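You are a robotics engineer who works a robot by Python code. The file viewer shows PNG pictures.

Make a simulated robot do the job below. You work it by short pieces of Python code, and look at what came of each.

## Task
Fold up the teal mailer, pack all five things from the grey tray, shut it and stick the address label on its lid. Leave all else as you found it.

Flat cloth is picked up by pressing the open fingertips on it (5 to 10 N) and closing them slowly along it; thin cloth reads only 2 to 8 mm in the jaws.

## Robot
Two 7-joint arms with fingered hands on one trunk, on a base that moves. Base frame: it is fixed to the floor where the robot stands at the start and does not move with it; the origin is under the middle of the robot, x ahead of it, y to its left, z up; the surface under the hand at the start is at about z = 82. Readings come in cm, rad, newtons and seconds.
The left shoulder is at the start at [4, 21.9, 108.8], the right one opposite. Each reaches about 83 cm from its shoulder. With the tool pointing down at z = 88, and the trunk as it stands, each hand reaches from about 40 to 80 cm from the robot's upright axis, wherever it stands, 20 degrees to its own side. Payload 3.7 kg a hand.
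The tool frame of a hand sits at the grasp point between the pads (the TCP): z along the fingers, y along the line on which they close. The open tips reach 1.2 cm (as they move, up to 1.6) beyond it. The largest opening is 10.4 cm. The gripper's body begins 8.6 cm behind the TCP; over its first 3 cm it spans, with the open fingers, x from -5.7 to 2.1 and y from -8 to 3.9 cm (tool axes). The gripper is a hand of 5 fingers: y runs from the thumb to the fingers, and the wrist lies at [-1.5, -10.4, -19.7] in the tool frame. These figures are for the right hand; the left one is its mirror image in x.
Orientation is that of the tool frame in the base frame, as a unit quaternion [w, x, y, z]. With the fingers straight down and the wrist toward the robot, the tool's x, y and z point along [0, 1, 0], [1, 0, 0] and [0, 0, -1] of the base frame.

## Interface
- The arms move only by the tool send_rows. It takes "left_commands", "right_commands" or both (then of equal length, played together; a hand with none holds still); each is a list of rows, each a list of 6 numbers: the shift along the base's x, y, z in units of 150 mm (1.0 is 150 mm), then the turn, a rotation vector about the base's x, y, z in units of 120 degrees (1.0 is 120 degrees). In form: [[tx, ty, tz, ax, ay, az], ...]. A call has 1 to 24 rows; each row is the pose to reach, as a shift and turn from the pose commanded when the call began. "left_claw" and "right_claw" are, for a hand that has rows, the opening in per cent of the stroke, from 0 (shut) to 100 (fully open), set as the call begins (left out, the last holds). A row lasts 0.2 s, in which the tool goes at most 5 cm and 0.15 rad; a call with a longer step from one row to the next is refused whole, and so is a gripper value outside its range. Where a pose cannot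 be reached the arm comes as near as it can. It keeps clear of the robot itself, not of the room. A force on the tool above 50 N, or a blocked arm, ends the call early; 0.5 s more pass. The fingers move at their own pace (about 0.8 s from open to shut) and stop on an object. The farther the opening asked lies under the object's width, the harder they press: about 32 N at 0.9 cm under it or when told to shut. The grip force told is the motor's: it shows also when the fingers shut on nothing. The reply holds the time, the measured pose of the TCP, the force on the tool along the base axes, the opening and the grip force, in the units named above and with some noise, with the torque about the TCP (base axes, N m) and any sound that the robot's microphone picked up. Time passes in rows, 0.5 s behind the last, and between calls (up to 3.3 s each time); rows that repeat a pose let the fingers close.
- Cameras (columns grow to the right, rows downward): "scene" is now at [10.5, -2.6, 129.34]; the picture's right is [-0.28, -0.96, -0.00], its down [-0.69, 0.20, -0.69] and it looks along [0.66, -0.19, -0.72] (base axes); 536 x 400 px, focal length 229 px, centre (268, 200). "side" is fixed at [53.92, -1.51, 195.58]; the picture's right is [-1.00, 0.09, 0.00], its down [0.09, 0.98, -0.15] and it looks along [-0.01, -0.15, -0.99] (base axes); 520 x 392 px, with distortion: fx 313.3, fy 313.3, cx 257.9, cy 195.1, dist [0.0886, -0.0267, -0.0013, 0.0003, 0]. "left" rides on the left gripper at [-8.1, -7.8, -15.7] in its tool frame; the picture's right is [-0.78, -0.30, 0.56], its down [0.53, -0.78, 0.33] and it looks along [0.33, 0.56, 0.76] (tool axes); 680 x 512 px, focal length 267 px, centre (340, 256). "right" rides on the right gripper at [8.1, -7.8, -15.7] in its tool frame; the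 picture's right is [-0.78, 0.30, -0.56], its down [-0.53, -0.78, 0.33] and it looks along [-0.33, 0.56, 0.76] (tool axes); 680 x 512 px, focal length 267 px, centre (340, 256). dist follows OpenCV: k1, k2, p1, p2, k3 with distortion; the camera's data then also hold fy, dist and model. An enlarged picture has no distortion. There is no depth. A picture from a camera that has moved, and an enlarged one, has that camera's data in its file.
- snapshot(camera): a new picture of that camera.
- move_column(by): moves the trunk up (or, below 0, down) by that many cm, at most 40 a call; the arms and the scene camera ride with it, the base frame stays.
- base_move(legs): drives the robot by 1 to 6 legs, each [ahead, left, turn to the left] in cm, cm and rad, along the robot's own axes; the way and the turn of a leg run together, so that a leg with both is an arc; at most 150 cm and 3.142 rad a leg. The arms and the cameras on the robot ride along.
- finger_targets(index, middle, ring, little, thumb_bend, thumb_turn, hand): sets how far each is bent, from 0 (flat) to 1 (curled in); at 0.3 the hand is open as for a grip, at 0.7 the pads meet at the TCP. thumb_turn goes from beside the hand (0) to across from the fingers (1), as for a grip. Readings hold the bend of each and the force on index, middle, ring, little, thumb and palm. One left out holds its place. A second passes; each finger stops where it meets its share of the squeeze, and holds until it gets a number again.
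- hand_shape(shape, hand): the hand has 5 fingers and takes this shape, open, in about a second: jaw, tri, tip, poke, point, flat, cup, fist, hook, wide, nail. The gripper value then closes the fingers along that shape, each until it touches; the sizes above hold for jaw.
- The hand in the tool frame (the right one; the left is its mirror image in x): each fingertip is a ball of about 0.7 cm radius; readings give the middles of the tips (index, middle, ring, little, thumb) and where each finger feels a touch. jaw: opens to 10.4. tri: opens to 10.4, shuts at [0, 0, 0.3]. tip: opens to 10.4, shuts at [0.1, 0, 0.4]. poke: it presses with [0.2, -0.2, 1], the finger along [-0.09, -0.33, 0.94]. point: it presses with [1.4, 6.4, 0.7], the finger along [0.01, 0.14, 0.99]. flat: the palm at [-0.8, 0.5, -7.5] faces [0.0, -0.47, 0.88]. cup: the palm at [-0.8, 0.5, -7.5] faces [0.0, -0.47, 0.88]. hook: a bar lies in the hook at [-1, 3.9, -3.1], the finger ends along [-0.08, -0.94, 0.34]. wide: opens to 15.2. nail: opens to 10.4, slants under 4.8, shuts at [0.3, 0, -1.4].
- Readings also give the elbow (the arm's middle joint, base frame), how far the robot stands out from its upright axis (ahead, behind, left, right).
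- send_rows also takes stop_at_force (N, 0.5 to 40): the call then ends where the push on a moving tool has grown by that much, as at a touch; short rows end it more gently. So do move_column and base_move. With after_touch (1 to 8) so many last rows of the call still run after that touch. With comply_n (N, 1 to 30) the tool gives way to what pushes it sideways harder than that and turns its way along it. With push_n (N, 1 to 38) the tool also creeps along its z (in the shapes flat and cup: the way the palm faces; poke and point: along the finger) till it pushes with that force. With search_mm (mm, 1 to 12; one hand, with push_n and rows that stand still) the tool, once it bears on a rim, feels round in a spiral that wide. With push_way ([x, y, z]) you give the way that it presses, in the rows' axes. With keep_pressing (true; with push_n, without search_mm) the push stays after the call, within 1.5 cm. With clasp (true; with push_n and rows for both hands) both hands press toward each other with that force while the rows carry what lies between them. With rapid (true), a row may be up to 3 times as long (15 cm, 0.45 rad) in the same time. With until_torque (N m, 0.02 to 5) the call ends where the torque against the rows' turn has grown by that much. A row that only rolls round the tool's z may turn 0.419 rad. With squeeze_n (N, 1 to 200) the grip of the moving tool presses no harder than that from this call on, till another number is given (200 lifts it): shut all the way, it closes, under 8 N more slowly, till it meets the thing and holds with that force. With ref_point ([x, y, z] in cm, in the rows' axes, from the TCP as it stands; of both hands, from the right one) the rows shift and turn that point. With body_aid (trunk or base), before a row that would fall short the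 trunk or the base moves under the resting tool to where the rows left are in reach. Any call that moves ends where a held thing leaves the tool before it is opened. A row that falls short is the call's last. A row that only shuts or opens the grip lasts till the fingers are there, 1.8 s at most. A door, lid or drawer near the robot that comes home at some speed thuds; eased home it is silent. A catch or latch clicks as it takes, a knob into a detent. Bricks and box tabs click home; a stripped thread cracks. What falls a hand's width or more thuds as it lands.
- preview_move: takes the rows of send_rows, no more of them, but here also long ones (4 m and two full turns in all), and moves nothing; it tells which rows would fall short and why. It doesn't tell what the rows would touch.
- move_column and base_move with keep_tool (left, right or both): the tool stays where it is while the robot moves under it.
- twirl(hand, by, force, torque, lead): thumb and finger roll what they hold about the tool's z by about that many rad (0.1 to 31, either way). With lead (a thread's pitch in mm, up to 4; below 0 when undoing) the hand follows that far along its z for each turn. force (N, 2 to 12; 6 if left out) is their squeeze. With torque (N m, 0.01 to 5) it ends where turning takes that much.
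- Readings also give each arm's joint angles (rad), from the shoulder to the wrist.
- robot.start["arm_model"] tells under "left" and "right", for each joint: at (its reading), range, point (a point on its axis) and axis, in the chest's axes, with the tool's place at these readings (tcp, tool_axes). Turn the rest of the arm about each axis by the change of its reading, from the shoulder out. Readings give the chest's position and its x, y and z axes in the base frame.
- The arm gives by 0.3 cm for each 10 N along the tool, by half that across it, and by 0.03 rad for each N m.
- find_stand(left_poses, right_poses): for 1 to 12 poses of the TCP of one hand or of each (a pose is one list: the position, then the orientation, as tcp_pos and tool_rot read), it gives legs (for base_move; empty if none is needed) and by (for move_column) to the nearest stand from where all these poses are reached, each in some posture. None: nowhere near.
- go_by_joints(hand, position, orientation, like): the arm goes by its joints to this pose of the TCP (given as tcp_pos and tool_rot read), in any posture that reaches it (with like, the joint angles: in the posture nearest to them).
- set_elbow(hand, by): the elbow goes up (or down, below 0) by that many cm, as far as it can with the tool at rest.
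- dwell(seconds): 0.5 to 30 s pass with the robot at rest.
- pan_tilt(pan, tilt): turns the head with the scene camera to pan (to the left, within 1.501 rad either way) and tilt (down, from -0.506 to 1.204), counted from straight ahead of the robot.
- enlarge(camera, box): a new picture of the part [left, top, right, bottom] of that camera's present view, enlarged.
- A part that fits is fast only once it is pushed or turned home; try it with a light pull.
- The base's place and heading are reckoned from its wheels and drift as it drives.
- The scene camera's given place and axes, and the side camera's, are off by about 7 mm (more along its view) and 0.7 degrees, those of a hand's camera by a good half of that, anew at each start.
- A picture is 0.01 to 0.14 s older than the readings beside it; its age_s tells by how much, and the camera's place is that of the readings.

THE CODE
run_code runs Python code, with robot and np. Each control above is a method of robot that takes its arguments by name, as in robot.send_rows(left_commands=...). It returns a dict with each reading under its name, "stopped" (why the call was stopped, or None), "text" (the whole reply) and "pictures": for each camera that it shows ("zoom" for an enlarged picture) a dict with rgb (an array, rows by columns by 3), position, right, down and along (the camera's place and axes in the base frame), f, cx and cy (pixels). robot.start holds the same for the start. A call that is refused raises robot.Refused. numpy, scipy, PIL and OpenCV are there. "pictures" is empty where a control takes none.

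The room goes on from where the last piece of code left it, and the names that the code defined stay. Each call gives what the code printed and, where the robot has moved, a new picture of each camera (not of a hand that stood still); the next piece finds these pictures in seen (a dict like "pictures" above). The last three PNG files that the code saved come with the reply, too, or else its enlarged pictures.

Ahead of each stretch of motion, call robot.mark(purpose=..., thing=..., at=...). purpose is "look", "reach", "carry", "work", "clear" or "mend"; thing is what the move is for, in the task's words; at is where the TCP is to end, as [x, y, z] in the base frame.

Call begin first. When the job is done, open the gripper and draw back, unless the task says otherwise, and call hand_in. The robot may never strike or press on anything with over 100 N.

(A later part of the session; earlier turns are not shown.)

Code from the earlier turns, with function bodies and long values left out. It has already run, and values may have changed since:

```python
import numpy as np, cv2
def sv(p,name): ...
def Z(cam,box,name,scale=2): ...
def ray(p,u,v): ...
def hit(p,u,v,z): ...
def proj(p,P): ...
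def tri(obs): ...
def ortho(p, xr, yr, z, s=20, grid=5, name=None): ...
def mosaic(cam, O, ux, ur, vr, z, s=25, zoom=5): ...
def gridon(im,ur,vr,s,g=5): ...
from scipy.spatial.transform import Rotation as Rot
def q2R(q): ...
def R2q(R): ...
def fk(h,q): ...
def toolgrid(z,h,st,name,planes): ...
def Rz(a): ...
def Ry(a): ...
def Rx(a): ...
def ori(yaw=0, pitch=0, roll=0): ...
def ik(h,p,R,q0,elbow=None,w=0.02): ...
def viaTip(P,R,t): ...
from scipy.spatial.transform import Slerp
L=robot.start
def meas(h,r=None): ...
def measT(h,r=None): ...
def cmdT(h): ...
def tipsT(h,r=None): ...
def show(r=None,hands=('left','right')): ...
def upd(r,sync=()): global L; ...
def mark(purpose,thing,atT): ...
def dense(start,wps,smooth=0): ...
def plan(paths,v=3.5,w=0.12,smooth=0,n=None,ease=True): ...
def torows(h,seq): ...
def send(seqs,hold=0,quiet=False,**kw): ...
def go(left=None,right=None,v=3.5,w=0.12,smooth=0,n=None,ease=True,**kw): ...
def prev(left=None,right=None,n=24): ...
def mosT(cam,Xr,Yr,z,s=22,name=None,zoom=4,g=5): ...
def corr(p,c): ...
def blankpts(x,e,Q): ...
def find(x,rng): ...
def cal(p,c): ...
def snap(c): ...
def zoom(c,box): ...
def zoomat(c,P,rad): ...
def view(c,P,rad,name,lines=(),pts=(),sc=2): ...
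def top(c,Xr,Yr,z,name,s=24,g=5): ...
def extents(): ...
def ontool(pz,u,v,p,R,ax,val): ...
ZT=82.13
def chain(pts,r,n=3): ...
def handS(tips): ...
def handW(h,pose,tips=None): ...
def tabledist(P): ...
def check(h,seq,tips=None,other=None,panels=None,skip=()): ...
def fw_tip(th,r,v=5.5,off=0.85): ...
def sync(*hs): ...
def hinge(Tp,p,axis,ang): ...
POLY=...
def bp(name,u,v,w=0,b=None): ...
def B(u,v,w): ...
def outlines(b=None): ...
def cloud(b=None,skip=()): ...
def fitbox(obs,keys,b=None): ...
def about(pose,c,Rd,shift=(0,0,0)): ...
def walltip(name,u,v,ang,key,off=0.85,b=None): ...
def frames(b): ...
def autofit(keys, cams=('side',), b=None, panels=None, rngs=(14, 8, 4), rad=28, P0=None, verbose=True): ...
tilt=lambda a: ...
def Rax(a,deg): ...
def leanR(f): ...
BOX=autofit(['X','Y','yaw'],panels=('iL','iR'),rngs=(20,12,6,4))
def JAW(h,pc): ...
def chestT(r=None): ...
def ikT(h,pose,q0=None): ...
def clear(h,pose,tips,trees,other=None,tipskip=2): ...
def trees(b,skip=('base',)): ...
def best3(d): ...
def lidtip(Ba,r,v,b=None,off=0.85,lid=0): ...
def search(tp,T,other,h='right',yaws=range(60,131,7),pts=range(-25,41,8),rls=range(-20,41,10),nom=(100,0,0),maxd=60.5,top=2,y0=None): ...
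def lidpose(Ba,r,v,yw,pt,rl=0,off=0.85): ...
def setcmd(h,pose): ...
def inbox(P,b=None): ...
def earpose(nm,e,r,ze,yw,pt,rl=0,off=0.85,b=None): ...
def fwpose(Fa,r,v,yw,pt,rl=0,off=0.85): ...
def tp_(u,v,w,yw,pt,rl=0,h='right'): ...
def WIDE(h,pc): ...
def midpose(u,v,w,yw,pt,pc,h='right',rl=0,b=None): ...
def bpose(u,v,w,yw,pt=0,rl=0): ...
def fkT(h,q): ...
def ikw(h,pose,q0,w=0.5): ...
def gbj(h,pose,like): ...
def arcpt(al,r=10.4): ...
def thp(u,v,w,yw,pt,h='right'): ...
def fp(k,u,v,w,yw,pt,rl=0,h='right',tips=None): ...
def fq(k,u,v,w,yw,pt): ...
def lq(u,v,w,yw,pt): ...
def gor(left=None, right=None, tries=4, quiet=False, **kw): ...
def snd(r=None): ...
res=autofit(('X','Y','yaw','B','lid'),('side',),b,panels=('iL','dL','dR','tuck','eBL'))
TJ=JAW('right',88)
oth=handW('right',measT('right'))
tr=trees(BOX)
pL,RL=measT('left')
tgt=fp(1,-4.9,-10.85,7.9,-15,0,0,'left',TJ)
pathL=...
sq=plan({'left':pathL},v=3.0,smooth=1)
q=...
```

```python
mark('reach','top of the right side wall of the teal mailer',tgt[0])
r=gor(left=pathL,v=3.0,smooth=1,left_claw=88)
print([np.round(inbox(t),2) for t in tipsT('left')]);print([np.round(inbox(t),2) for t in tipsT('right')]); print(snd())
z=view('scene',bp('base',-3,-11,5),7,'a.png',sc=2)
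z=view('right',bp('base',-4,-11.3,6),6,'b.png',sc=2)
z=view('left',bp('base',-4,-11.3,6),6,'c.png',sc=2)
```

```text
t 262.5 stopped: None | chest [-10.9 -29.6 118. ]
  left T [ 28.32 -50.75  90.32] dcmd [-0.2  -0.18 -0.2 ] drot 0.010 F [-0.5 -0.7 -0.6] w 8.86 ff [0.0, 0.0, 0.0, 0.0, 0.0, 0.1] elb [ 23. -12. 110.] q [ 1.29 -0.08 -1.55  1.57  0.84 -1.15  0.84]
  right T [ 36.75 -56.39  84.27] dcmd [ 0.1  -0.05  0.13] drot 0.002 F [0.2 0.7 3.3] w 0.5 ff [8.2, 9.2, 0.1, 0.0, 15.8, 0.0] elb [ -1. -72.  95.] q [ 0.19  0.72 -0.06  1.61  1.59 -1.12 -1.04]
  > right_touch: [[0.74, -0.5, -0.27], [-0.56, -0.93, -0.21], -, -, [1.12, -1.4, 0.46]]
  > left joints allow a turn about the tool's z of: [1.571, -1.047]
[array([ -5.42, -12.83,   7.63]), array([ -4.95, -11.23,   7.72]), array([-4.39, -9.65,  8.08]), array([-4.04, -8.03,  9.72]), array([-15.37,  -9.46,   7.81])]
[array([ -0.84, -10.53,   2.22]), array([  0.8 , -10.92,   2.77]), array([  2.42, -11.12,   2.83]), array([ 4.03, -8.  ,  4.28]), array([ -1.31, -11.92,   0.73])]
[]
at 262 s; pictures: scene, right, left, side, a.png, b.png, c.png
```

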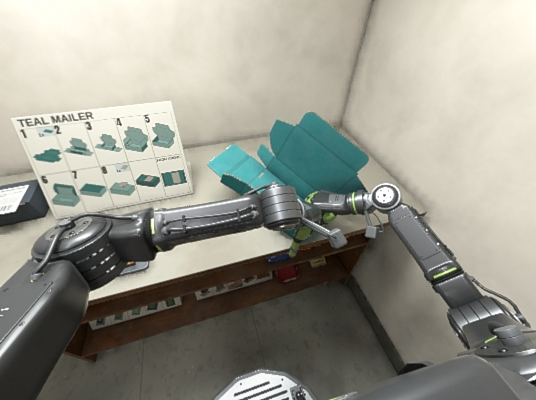

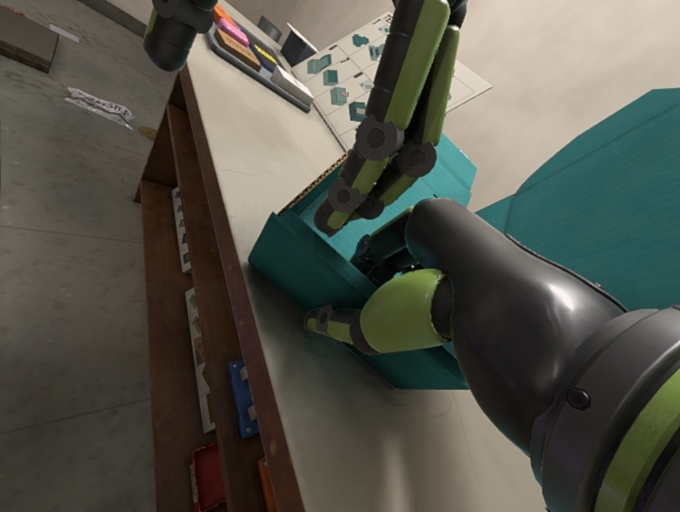

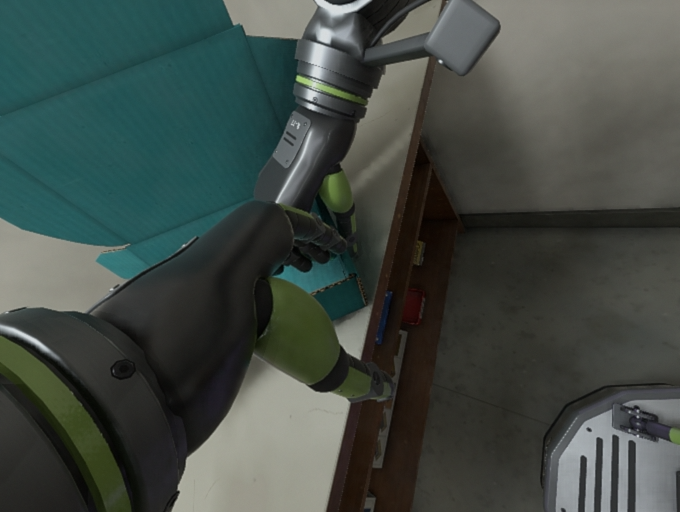

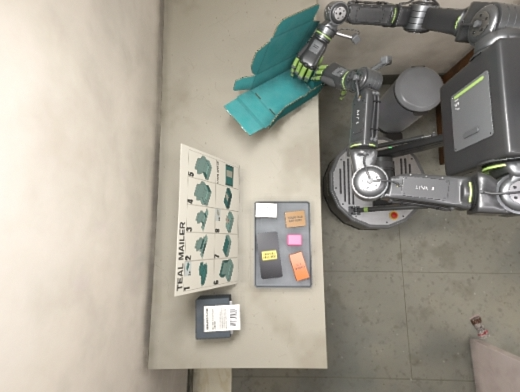

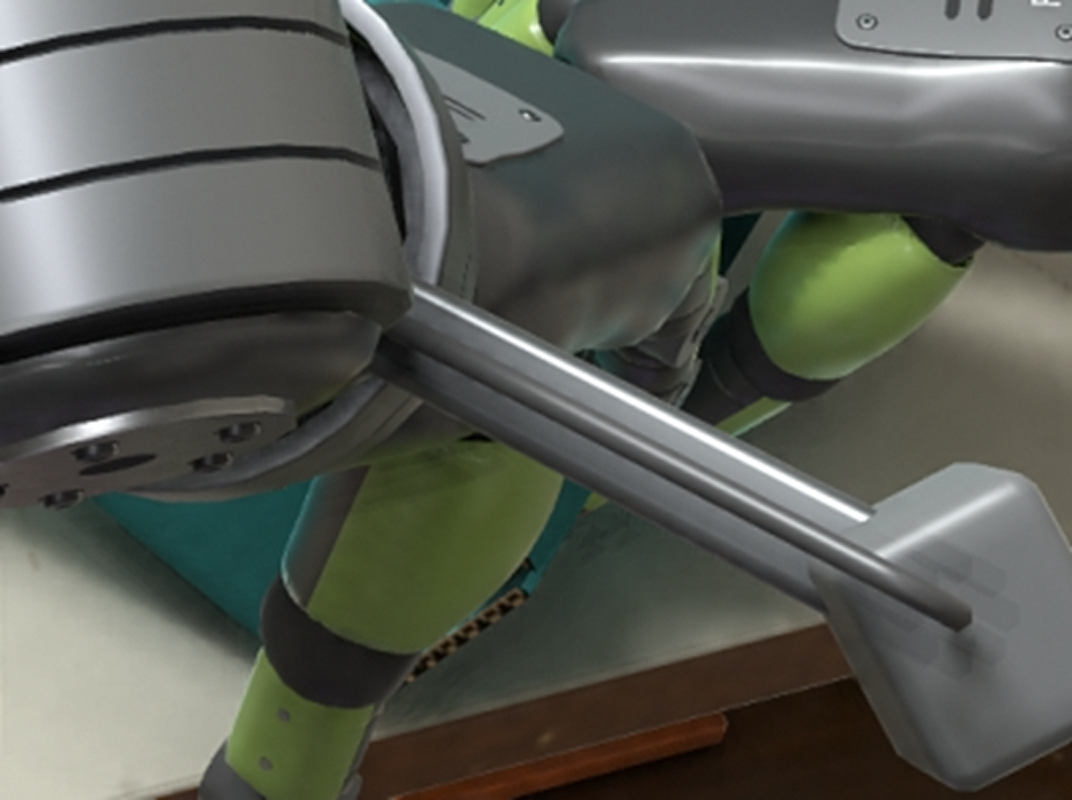

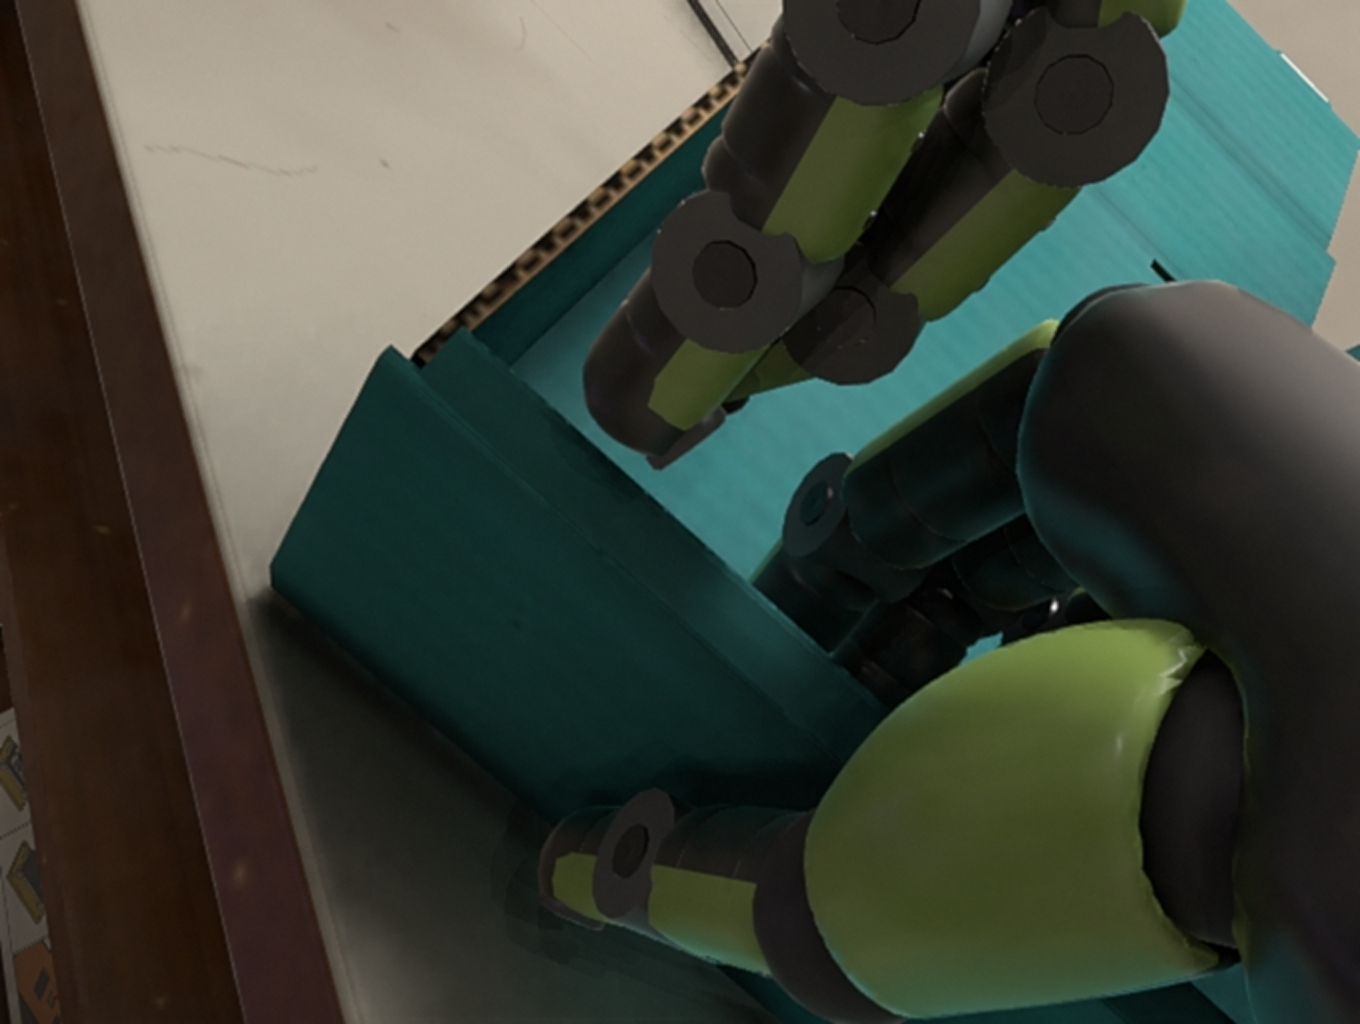

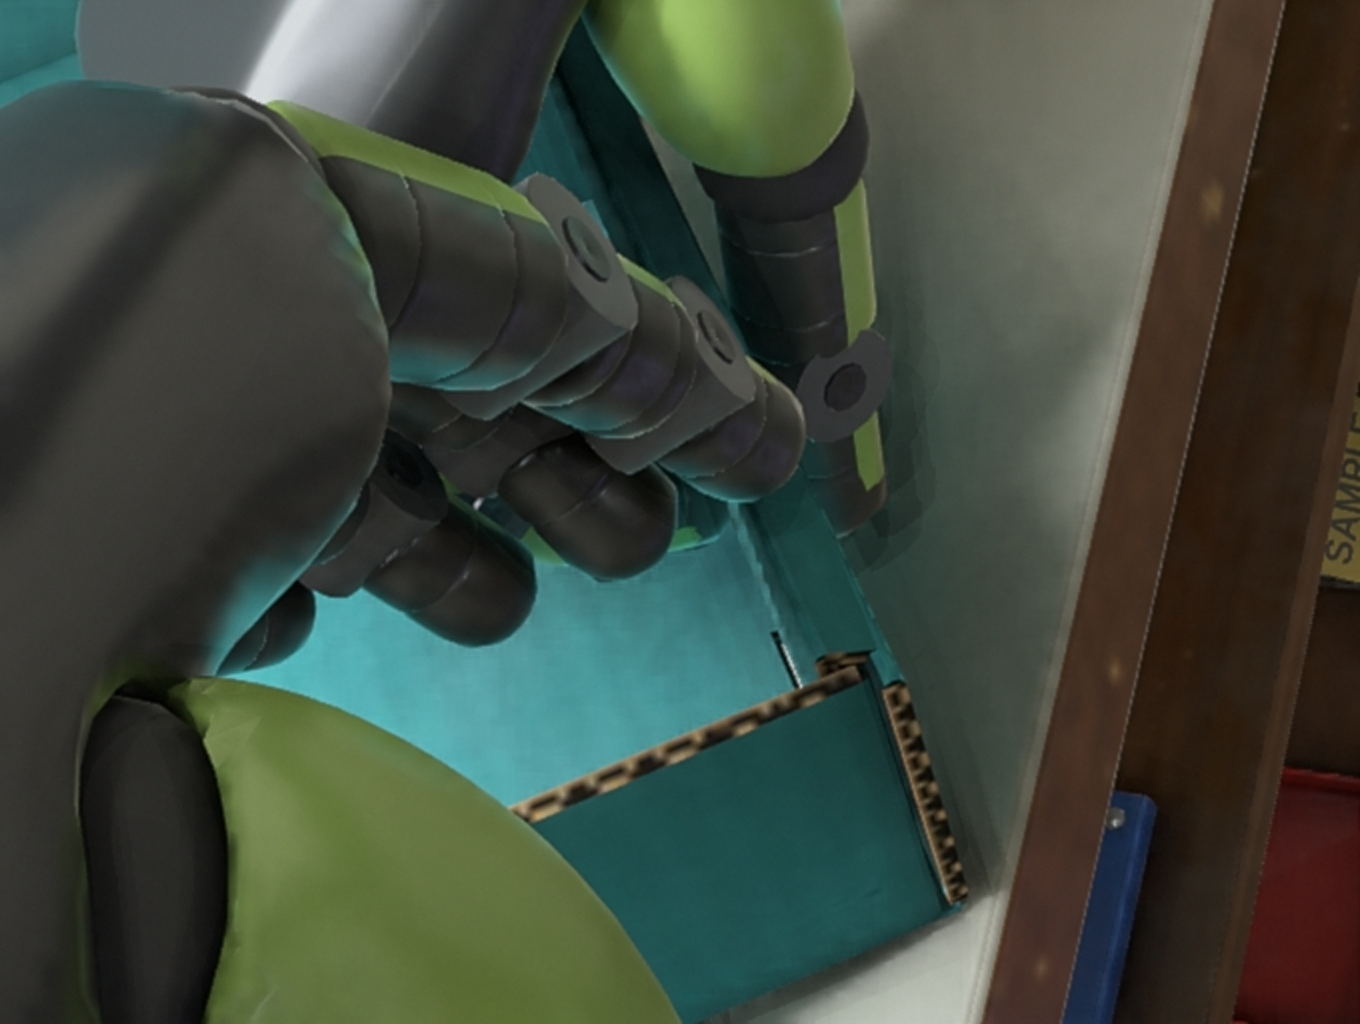

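```python
zs=view('side',bp('base',3,0,5),26,'a.png',sc=2)
zc=view('scene',bp('base',5,0,8),24,'b.png',sc=2)
```

```text
at 262 s; pictures: a.png, b.png
```

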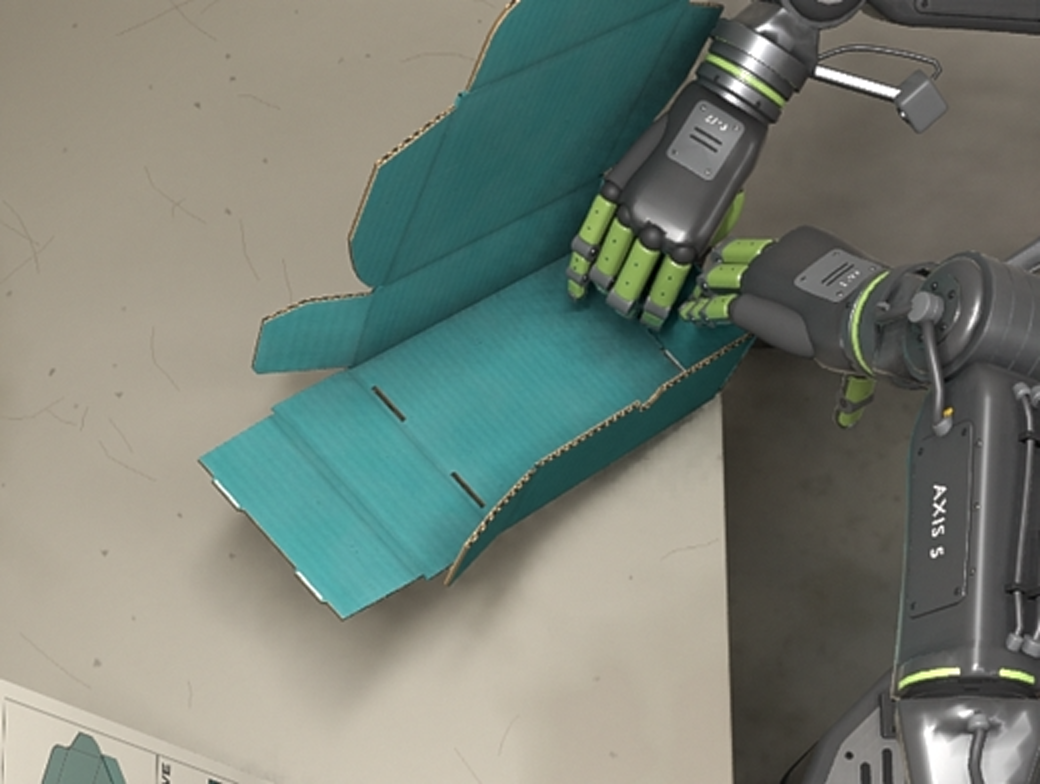

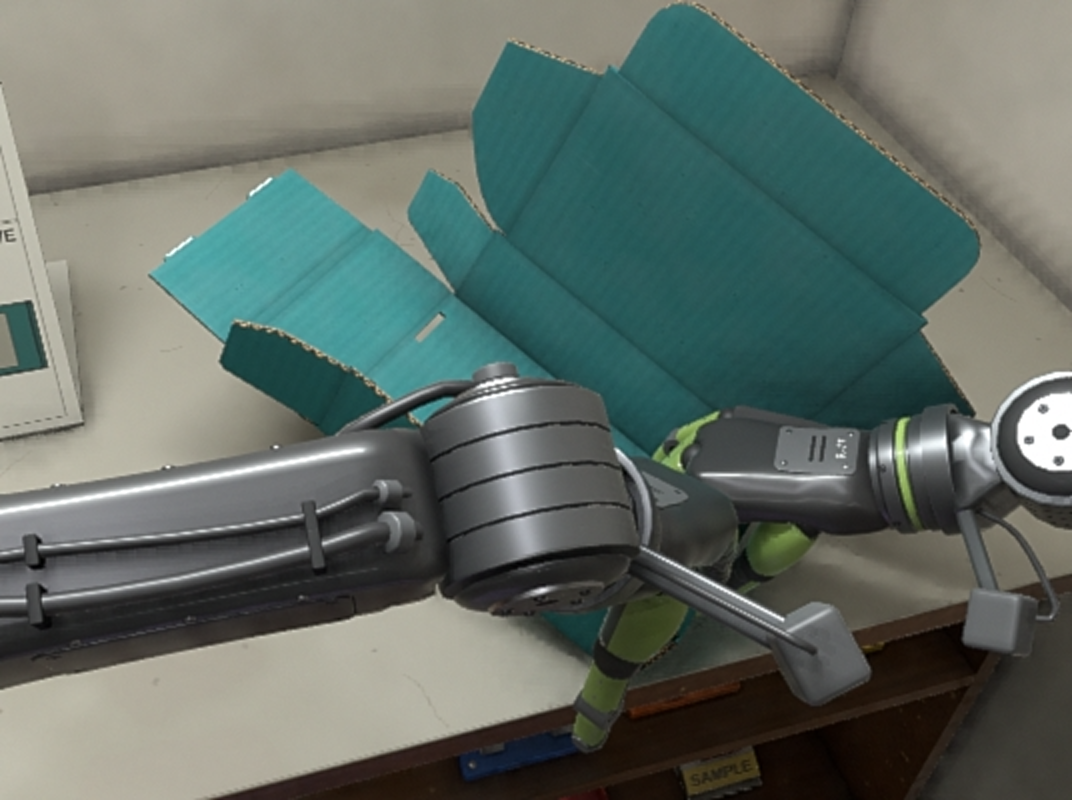

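```python
print(POLY['iL'],POLY['dL'],POLY['lid'],POLY['tuck'],POLY['eBL'],POLY['eFL'],POLY['F'])
obs=[(zs,199,461,'iL',6.9,24.4),(zs,343,619,'iL',-6.9,24.4),(zs,374,388,'base',5.25,10.66),(zs,404,419,'base',2.3,10.66),(zs,453,474,'base',-2.3,10.66),(zs,483,505,'base',-5.25,10.66),
(zc,289,169,'iL',6.9,24.4),(zc,150,274,'iL',-6.9,24.4),(zc,443,312,'base',5.25,10.66),(zc,417,338,'base',2.3,10.66),(zc,455,294,'base',7.16,11.28),(zc,611,67,'lid',27.44,10.7),(zc,926,322,'lid',27.44,-10.7),(zs,460,95,'lid',27.44,10.7),(zc,497,231,'B',13.46,11.05),(zs,370,292,'B',13.46,11.05)]
b2=fitbox(obs,('X','Y','Z','yaw','roll','pitch','B','lid'),dict(BOX,yaw=-52,roll=18,Z=3.5))
print([np.round(inbox(t,b2),2) for t in tipsT('right')]); print([np.round(inbox(t,b2),2) for t in tipsT('left')])
for u in (-7.16,7.16): print(np.round(bp('base',u,-11.28,0,b2),2))
z=view('left',bp('base',-5,-11,5,b2),6,'a.png',lines=outlines(b2),sc=2)
z=view('right',bp('base',0,-11,5,b2),10,'b.png',lines=outlines(b2),sc=2)
```

```text
[(-6.85, 18.36), (-6.54, 24.4), (6.54, 24.4), (6.85, 18.36)] [(13.8, 10.2), (14.0, 11.2), (15.0, 12.6), (17, 14.2), (19.6, 15.58), (24.8, 15.58), (26.7, 10.2)] [(13.46, -10.2), (27.44, -10.2), (27.44, 10.2), (13.46, 10.2)] [(27.44, -9.75), (31.2, -9.75), (32.5, -9.2), (33.03, -7.8), (33.03, 7.8), (32.5, 9.2), (31.2, 9.75), (27.44, 9.75)] [(7.42, 11.05), (7.42, 17.35), (7.8, 17.75), (11.64, 17.75), (12.95, 15.2), (13.22, 11.05)] [(-7.42, 11.05), (-7.42, 17.35), (-7.8, 17.75), (-11.64, 17.75), (-12.95, 15.2), (-13.22, 11.05)] [(-7.16, -11.05), (-13.41, -11.05), (-13.41, 11.05), (-7.16, 11.05)]
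{'X': 44.45, 'Y': -50.25, 'Z': 4.58, 'yaw': -47.81, 'roll': 24.28, 'pitch': 1.07, 'B': 85.56, 'lid': 5.63} res [0.34 0.38 0.12 0.13 0.13 0.07 0.33 0.15 0.17 0.13 0.23 0.38 0.53 0.37
 0.1  0.08]
[array([ -1.17, -10.22,   1.99]), array([  0.51, -10.02,   2.54]), array([ 2.13, -9.87,  2.58]), array([ 3.06, -6.2 ,  2.52]), array([ -1.33, -12.16,   1.22])]
[array([ -5.3 , -10.9 ,   8.16]), array([-5.16, -9.35,  7.55]), array([-4.93, -7.69,  7.2 ]), array([-4.95, -5.5 ,  8.02]), array([-15.72,  -9.69,   7.59])]
[ 31.96 -51.79  82.3 ]
[ 41.58 -62.4   82.03]
at 262 s; pictures: a.png, b.png
```

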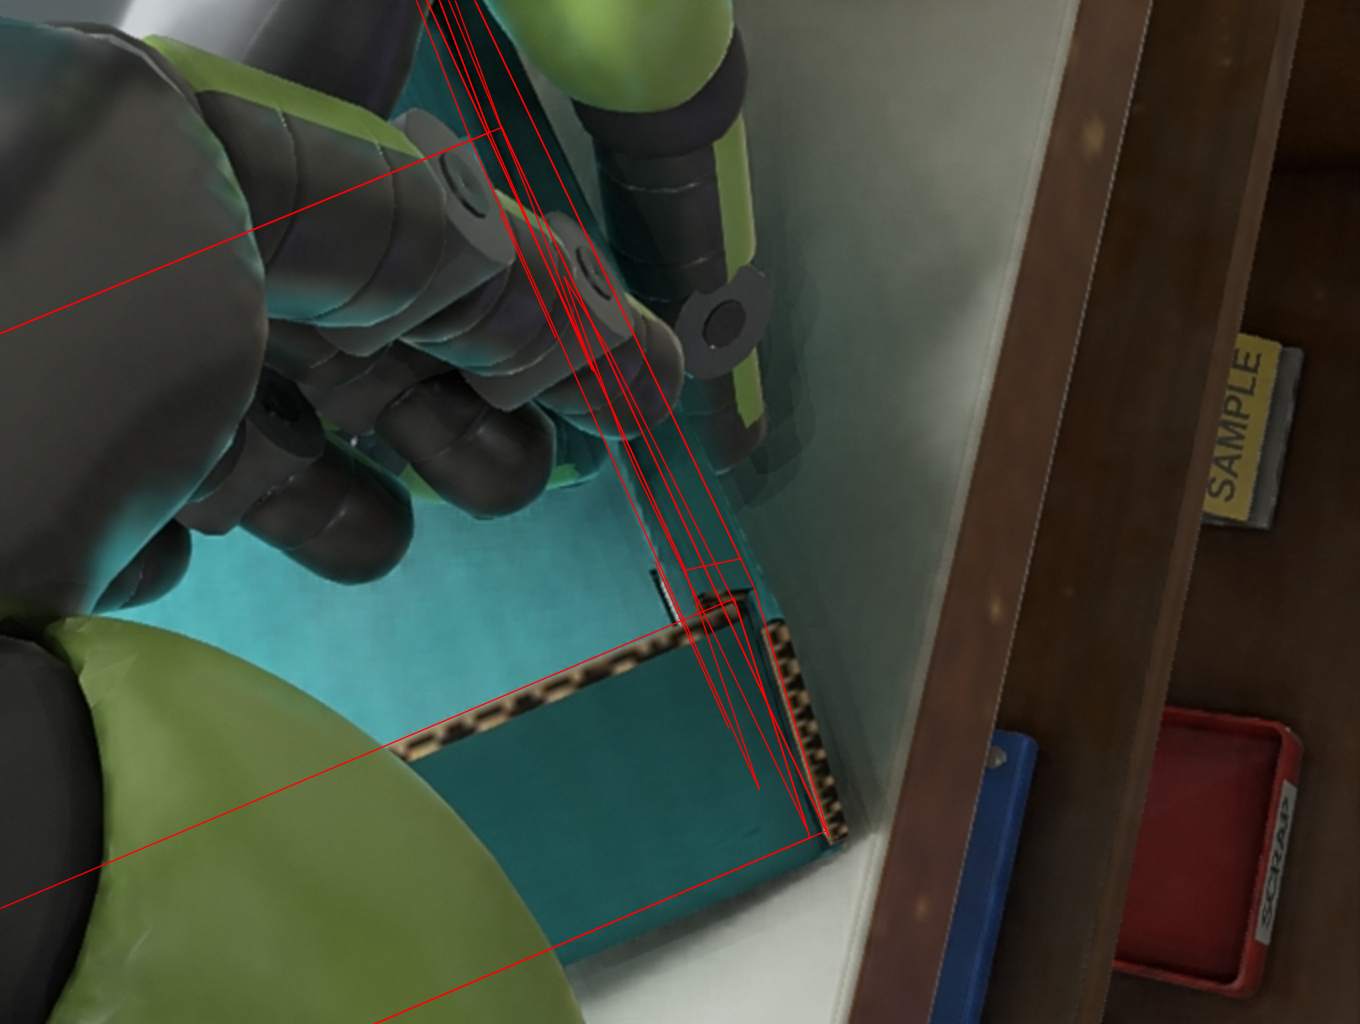

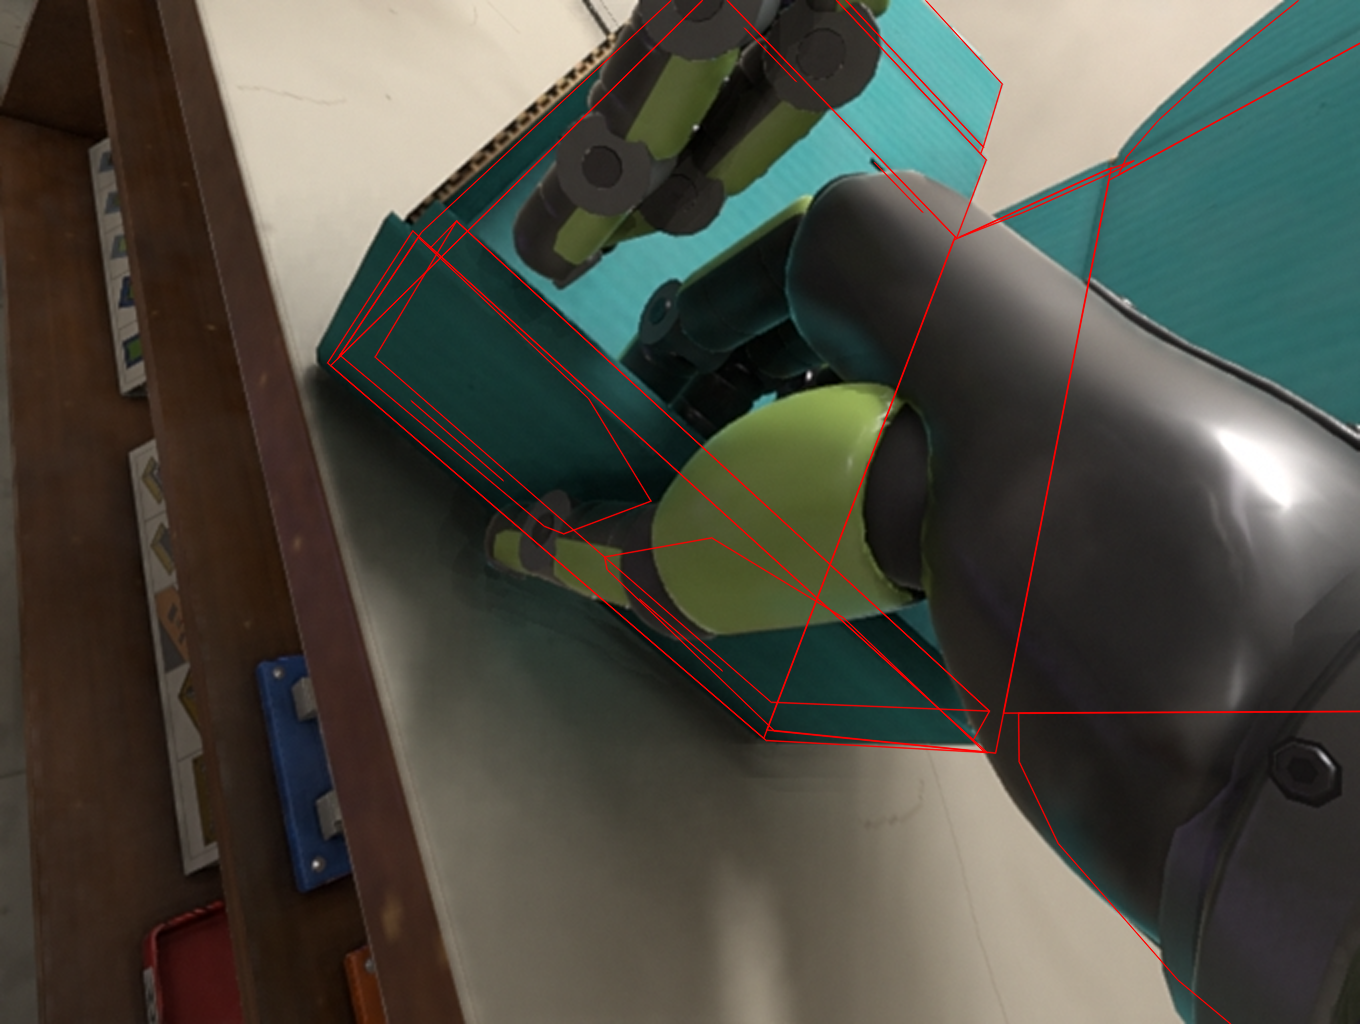

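```python
def carried(pose,b_from,b_to):
    A=frames(b_to)['base']@np.linalg.inv(frames(b_from)['base']); return (A[:3,:3]@pose[0]+A[:3,3],A[:3,:3]@pose[1])
def edgebox(E,yaw,roll,b0,z=0.0):
    # box whose right bottom edge middle lies at E (xy)
    b=dict(b0,yaw=yaw,roll=roll,pitch=0,X=0,Y=0,Z=0); p=bp('base',0,-11.28,0,b)
    return dict(b,X=E[0]-p[0],Y=E[1]-p[1],Z=ZT+0.09+z-p[2])
E0=bp('base',0,-11.28,0,b2); print(E0)
pR=measT('right'); TRnow=np.array(L['right_fingertips'])
for E,yw in (((37,-57),-48),((37,-56),-35),((38,-53),-25),((39,-50),-15),((40,-48),0),((41,-46),20)):
    bt=edgebox(E,yw,-3,b2); ps=carried(pR,b2,bt); q,e,pts,mg=ikT('right',ps)
    bf=edgebox(E,yw,0,b2); o=handW('right',ps,TRnow); sv=dict(BOX); BOX.update(bf)
    s=''
    for ywl,ptl in ((-15,0),(-15,10),(-30,10)):
        pl=fp(1,-5.2,-10.85,7.4,ywl,ptl,0,'left',TJ); ql,el,_,ml=ikT('left',pl); s+=' | L %.2f %.2f oth %.1f'%(el,ml,clear('left',pl,JAW('left',88),{},o)['other'])
    BOX.update(sv)
    print(E,yw,'e %.2f mg %.2f'%(e,mg),np.round(q,2),'tab %.2f'%clear('right',ps,TRnow,{})['table'],s)
```

```text
[ 36.77156531 -57.09565019  82.16407046]
(37, -57) -48 e 0.00 mg 0.90 [ 0.81  0.93 -0.9   1.53  1.53 -1.11 -0.57] tab 0.61  | L 0.00 0.41 oth 0.9 | L 0.00 0.50 oth 1.3 | L 0.00 0.52 oth 0.5
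(37, -56) -35 e 0.00 mg 0.82 [ 0.9   0.89 -1.    1.46  1.65 -1.18 -0.81] tab 0.61  | L 0.00 0.36 oth 0.9 | L 0.00 0.44 oth 1.3 | L 0.00 0.51 oth 0.5
(38, -53) -25 e 0.00 mg 0.77 [ 1.    0.8  -1.1   1.37  1.7  -1.24 -0.95] tab 0.61  | L 0.00 0.37 oth 0.9 | L 0.00 0.44 oth 1.3 | L 0.00 0.54 oth 0.5
(39, -50) -15 e 0.00 mg 0.71 [ 1.08  0.69 -1.19  1.27  1.76 -1.29 -1.09] tab 0.61  | L 0.00 0.37 oth 0.9 | L 0.00 0.42 oth 1.3 | L 0.00 0.54 oth 0.5
(40, -48) 0 e 0.00 mg 0.61 [ 1.18  0.57 -1.31  1.11  1.85 -1.4  -1.35] tab 0.61  | L 0.00 0.26 oth 0.9 | L 0.00 0.28 oth 1.3 | L 0.00 0.44 oth 0.5
(41, -46) 20 e 0.00 mg 0.46 [ 1.28  0.4  -1.47  0.88  1.94 -1.55 -1.7 ] tab 0.61  | L 0.01 0.10 oth 0.9 | L 0.01 0.08 oth 1.3 | L 0.00 0.24 oth 0.5
at 262 s; pictures: none, as the robot has not moved
```

```python
def relpose(pose,b):
    T=np.linalg.inv(frames(b)['base']); return (T[:3,:3]@pose[0]+T[:3,3],T[:3,:3]@pose[1])
def abspose(rel,b):
    T=frames(b)['base']; return (T[:3,:3]@rel[0]+T[:3,3],T[:3,:3]@rel[1])
def mixp(a,b,s): return (a[0]*(1-s)+b[0]*s,Slerp([0,1],Rot.from_matrix([a[1],b[1]]))(s).as_matrix())
E1=np.array([37.3,-56.5]); bf=edgebox(E1,-36,0,b2); BOX.update(bf)
tgtL=fp(1,-5.2,-10.85,8.2,-15,8,0,'left',TJ)
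relL0=relpose(cmdT('left'),b2); relL1=relpose(tgtL,bf); relR=relpose(measT('right'),b2)
sL_,sR_=[],[]; n=8
for k in range(1,n+1):
    s=0.5-0.5*np.cos(np.pi*k/n)
    bb=edgebox(E0[:2]*(1-s)+E1*s,b2['yaw']*(1-s)-36*s,b2['roll']*(1-s)-3*s,b2); bl=edgebox(E0[:2]*(1-s)+E1*s,b2['yaw']*(1-s)-36*s,b2['roll']*(1-s),b2)
    sR_.append(abspose(relR,bb)); r_=mixp(relL0,relL1,s); sL_.append(abspose((r_[0]+[0,0,0.5*np.sin(np.pi*s)],r_[1]),bl))
    c=clear('left',sL_[-1],JAW('left',88),trees(bl),handW('right',sR_[-1],TRnow)); print(k,best3(c),'other %.1f'%c['other'])
mark('mend','teal mailer',sR_[-1][0])
r=send({'left':sL_,'right':sR_},hold=1); print(snd())
zs=view('side',bp('base',3,0,5),26,'a.png',sc=2,lines=outlines())
z=view('left',bp('base',-5,-11,5),6,'b.png',lines=outlines(),sc=2)
z=view('right',bp('base',-3,-11,5),8,'c.png',sc=2)
```

```text
1 other 1.1, iR 1.2, tR 1.2 other 1.1
2 other 1.0, tR 1.2, iR 1.2 other 1.0
3 other 0.9, tR 1.2, iR 1.2 other 0.9
4 other 1.0, iR 1.2, tR 1.2 other 1.0
5 tR 1.1, iR 1.1, other 1.2 other 1.2
6 tR 1.0, iR 1.0, other 1.2 other 1.2
7 tR 0.8, iR 0.8, sR 1.1 other 1.3
8 tR 0.8, iR 0.8, sR 1.1 other 1.3
t 264.4 stopped: None | chest [-10.9 -29.4 118.1]
  left T [ 29.07 -49.79  90.02] dcmd [-0.1  -0.11 -0.06] drot 0.008 F [-0.2 -0.4  0.7] w 8.89 ff [0.2, 0.0, 0.0, 0.0, 0.1, 0.0] elb [ 23.  -9. 108.] q [ 1.25  0.02 -1.57  1.69  0.65 -1.07  0.93]
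  right T [ 37.78 -55.1   83.88] dcmd [ 0.14 -0.05  0.01] drot 0.007 F [1.1 0.3 0.7] w 0.46 ff [13.9, 4.0, 0.0, 0.0, 17.3, 0.1] elb [  9. -71.  99.] q [ 0.63  0.69 -0.46  1.45  1.33 -1.48 -0.84]
  > right_touch: [[0.92, -0.26, 0.06], [-0.61, -1.08, -0.28], -, -, [1.24, -1.13, 0.44]]
  > left joints allow a turn about the tool's z of: [1.92, -1.222]
  > right joints allow a turn about the tool's z of: [1.222, -2.094]
[]
at 264 s; pictures: scene, right, left, side, a.png, b.png, c.png
```

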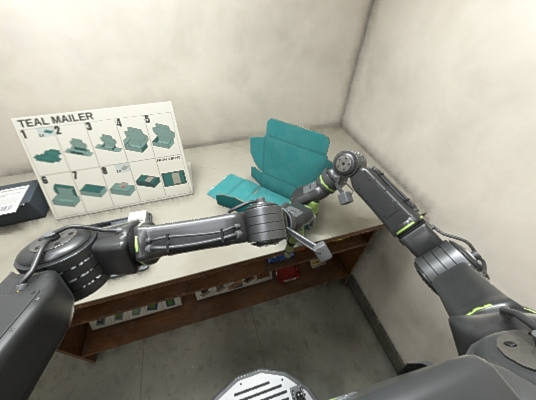

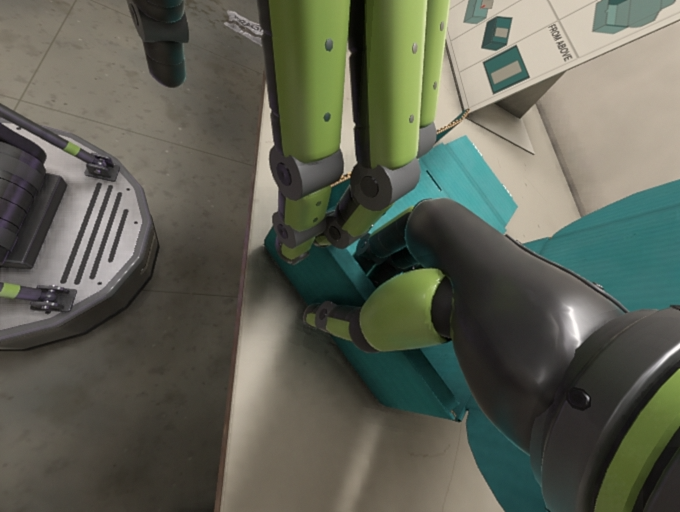

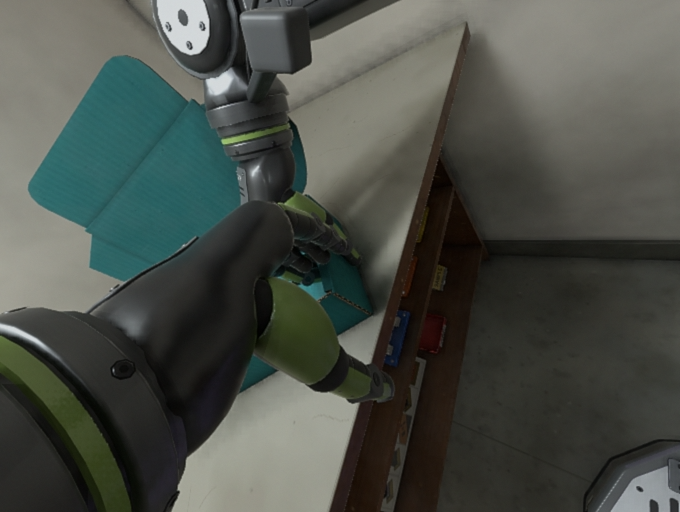

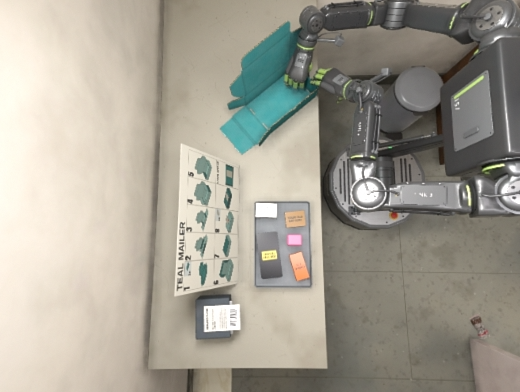

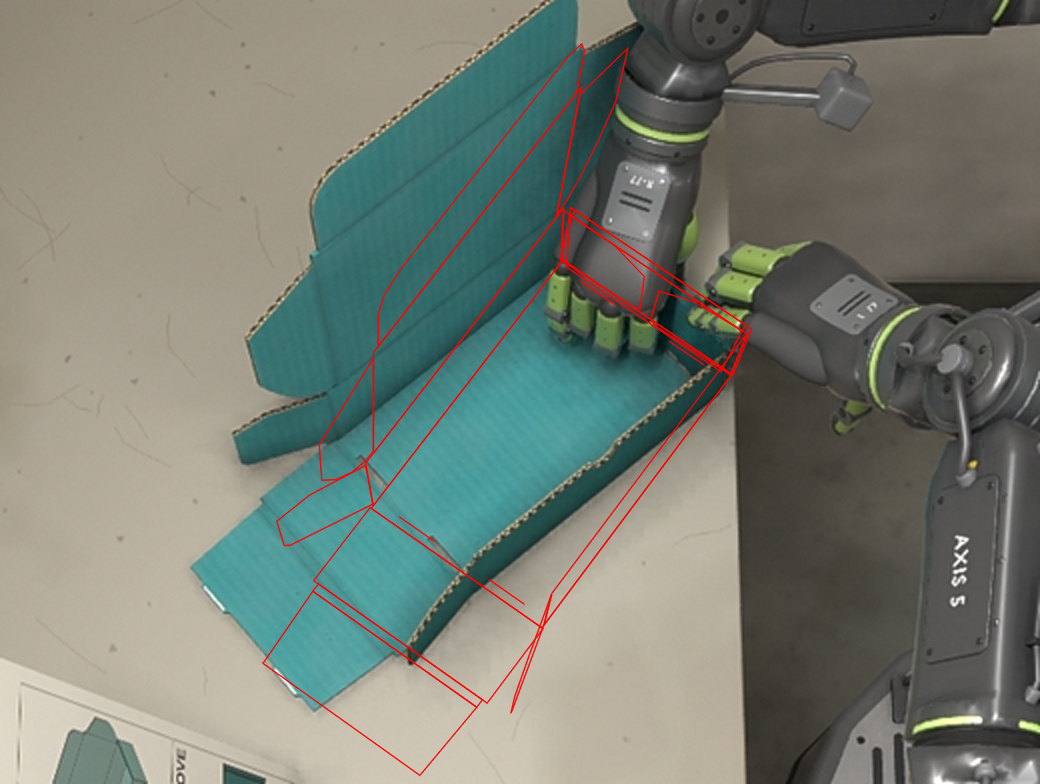

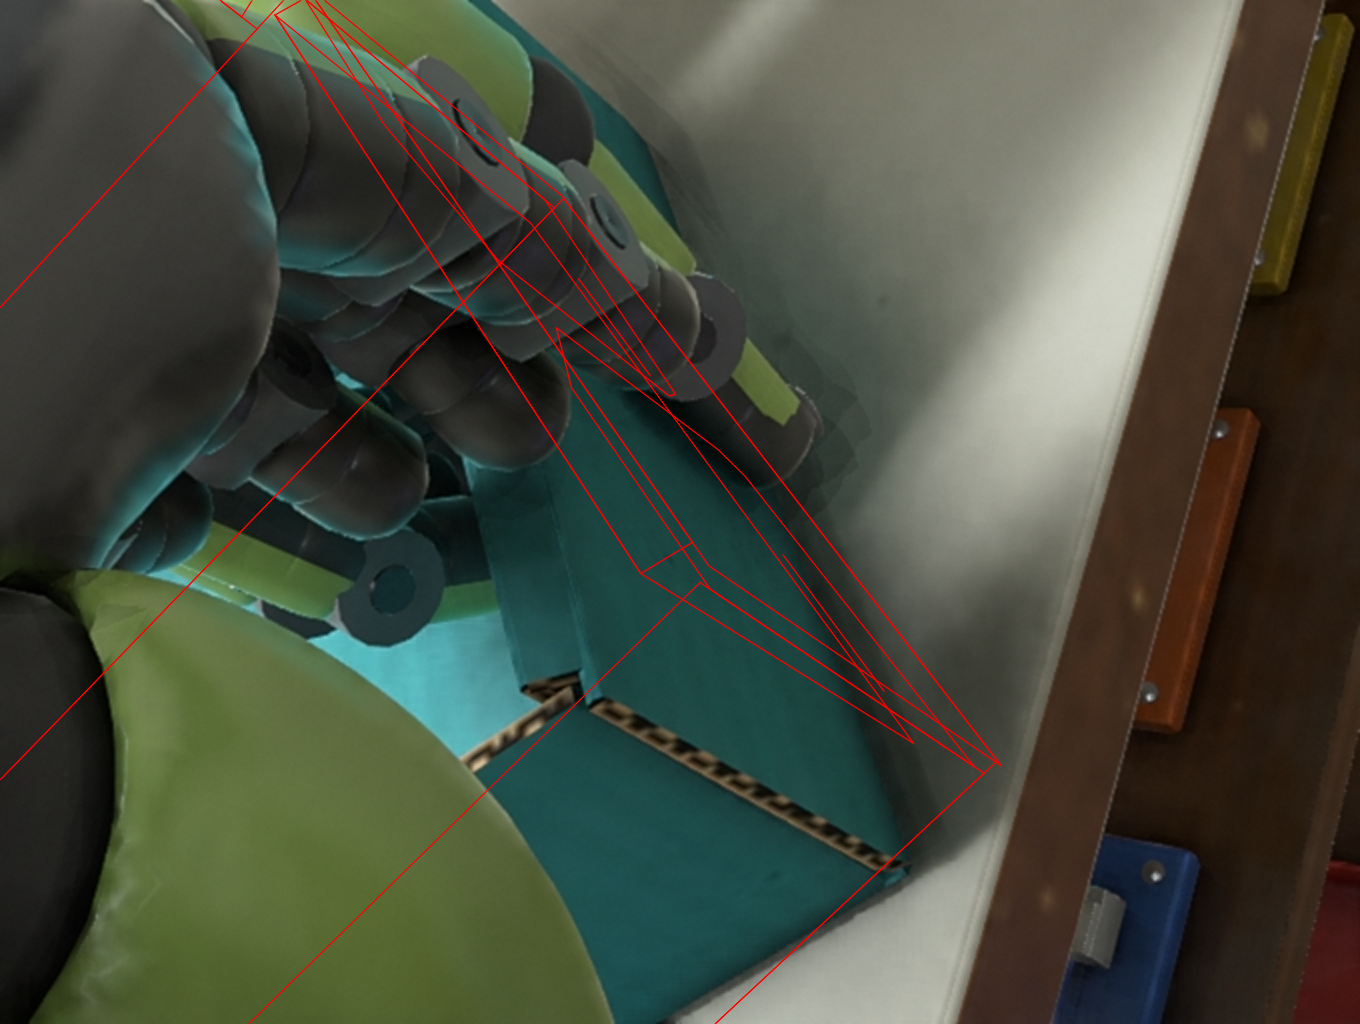

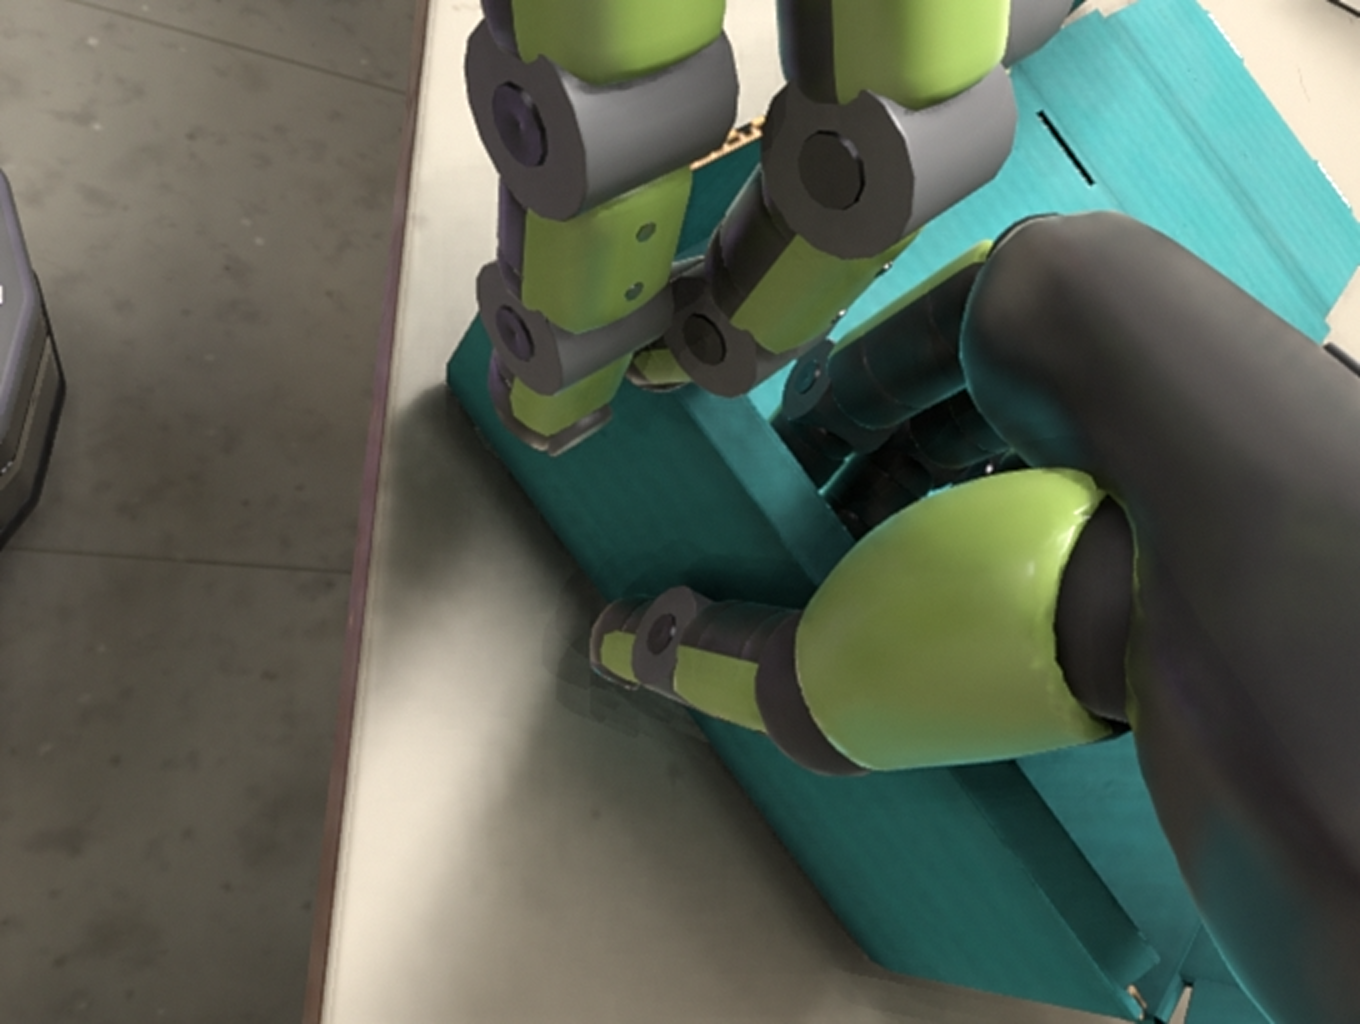

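```python
zs=view('side',bp('base',3,0,5),26,'a.png',sc=2)
b3=dict(BOX,yaw=-50,X=45.7,Y=-49.3,roll=0,Z=0,pitch=0)
b3=fitbox([(zs,191,568,'iL',6.54,24.4),(zs,315,710,'iL',-6.54,24.4),(zs,359,458,'base',5.25,10.66),(zs,432,539,'base',-2.3,10.66),(zs,312,258,'lid',27.44,10.2)],('X','Y','yaw','B'),b3)
b3=autofit(('X','Y','yaw','B','lid'),('side',),b3,panels=('iL','dL','tuck','eBL'))
BOX.update(b3)
print([np.round(inbox(t),2) for t in tipsT('right')]); print([np.round(inbox(t),2) for t in tipsT('left')]); print(L['right_bend'])
z=view('left',bp('base',-5,-11,5),5,'b.png',lines=outlines(),sc=2)
z=view('right',bp('base',6,-11,5),4,'c.png',sc=2)
z=view('side',bp('base',0,-9,3),9,'a.png',sc=2)
```

```text
{'X': 45.66, 'Y': -48.96, 'yaw': -49.55, 'B': 80.51} res [0.05 0.07 0.01 0.12 0.09]
Traceback (most recent call last):
  File "code154", line 4, in <module>
    b3=autofit(('X','Y','yaw','B','lid'),('side',),b3,panels=('iL','dL','tuck','eBL'))
  File "code47", line 10, in autofit
    u,v=e[0]*0.995,e[1]*0.995; n='L' if v>0 else 'R'
        ~^^^
TypeError: 'int' object is not subscriptable
at 264 s; pictures: a.png
```

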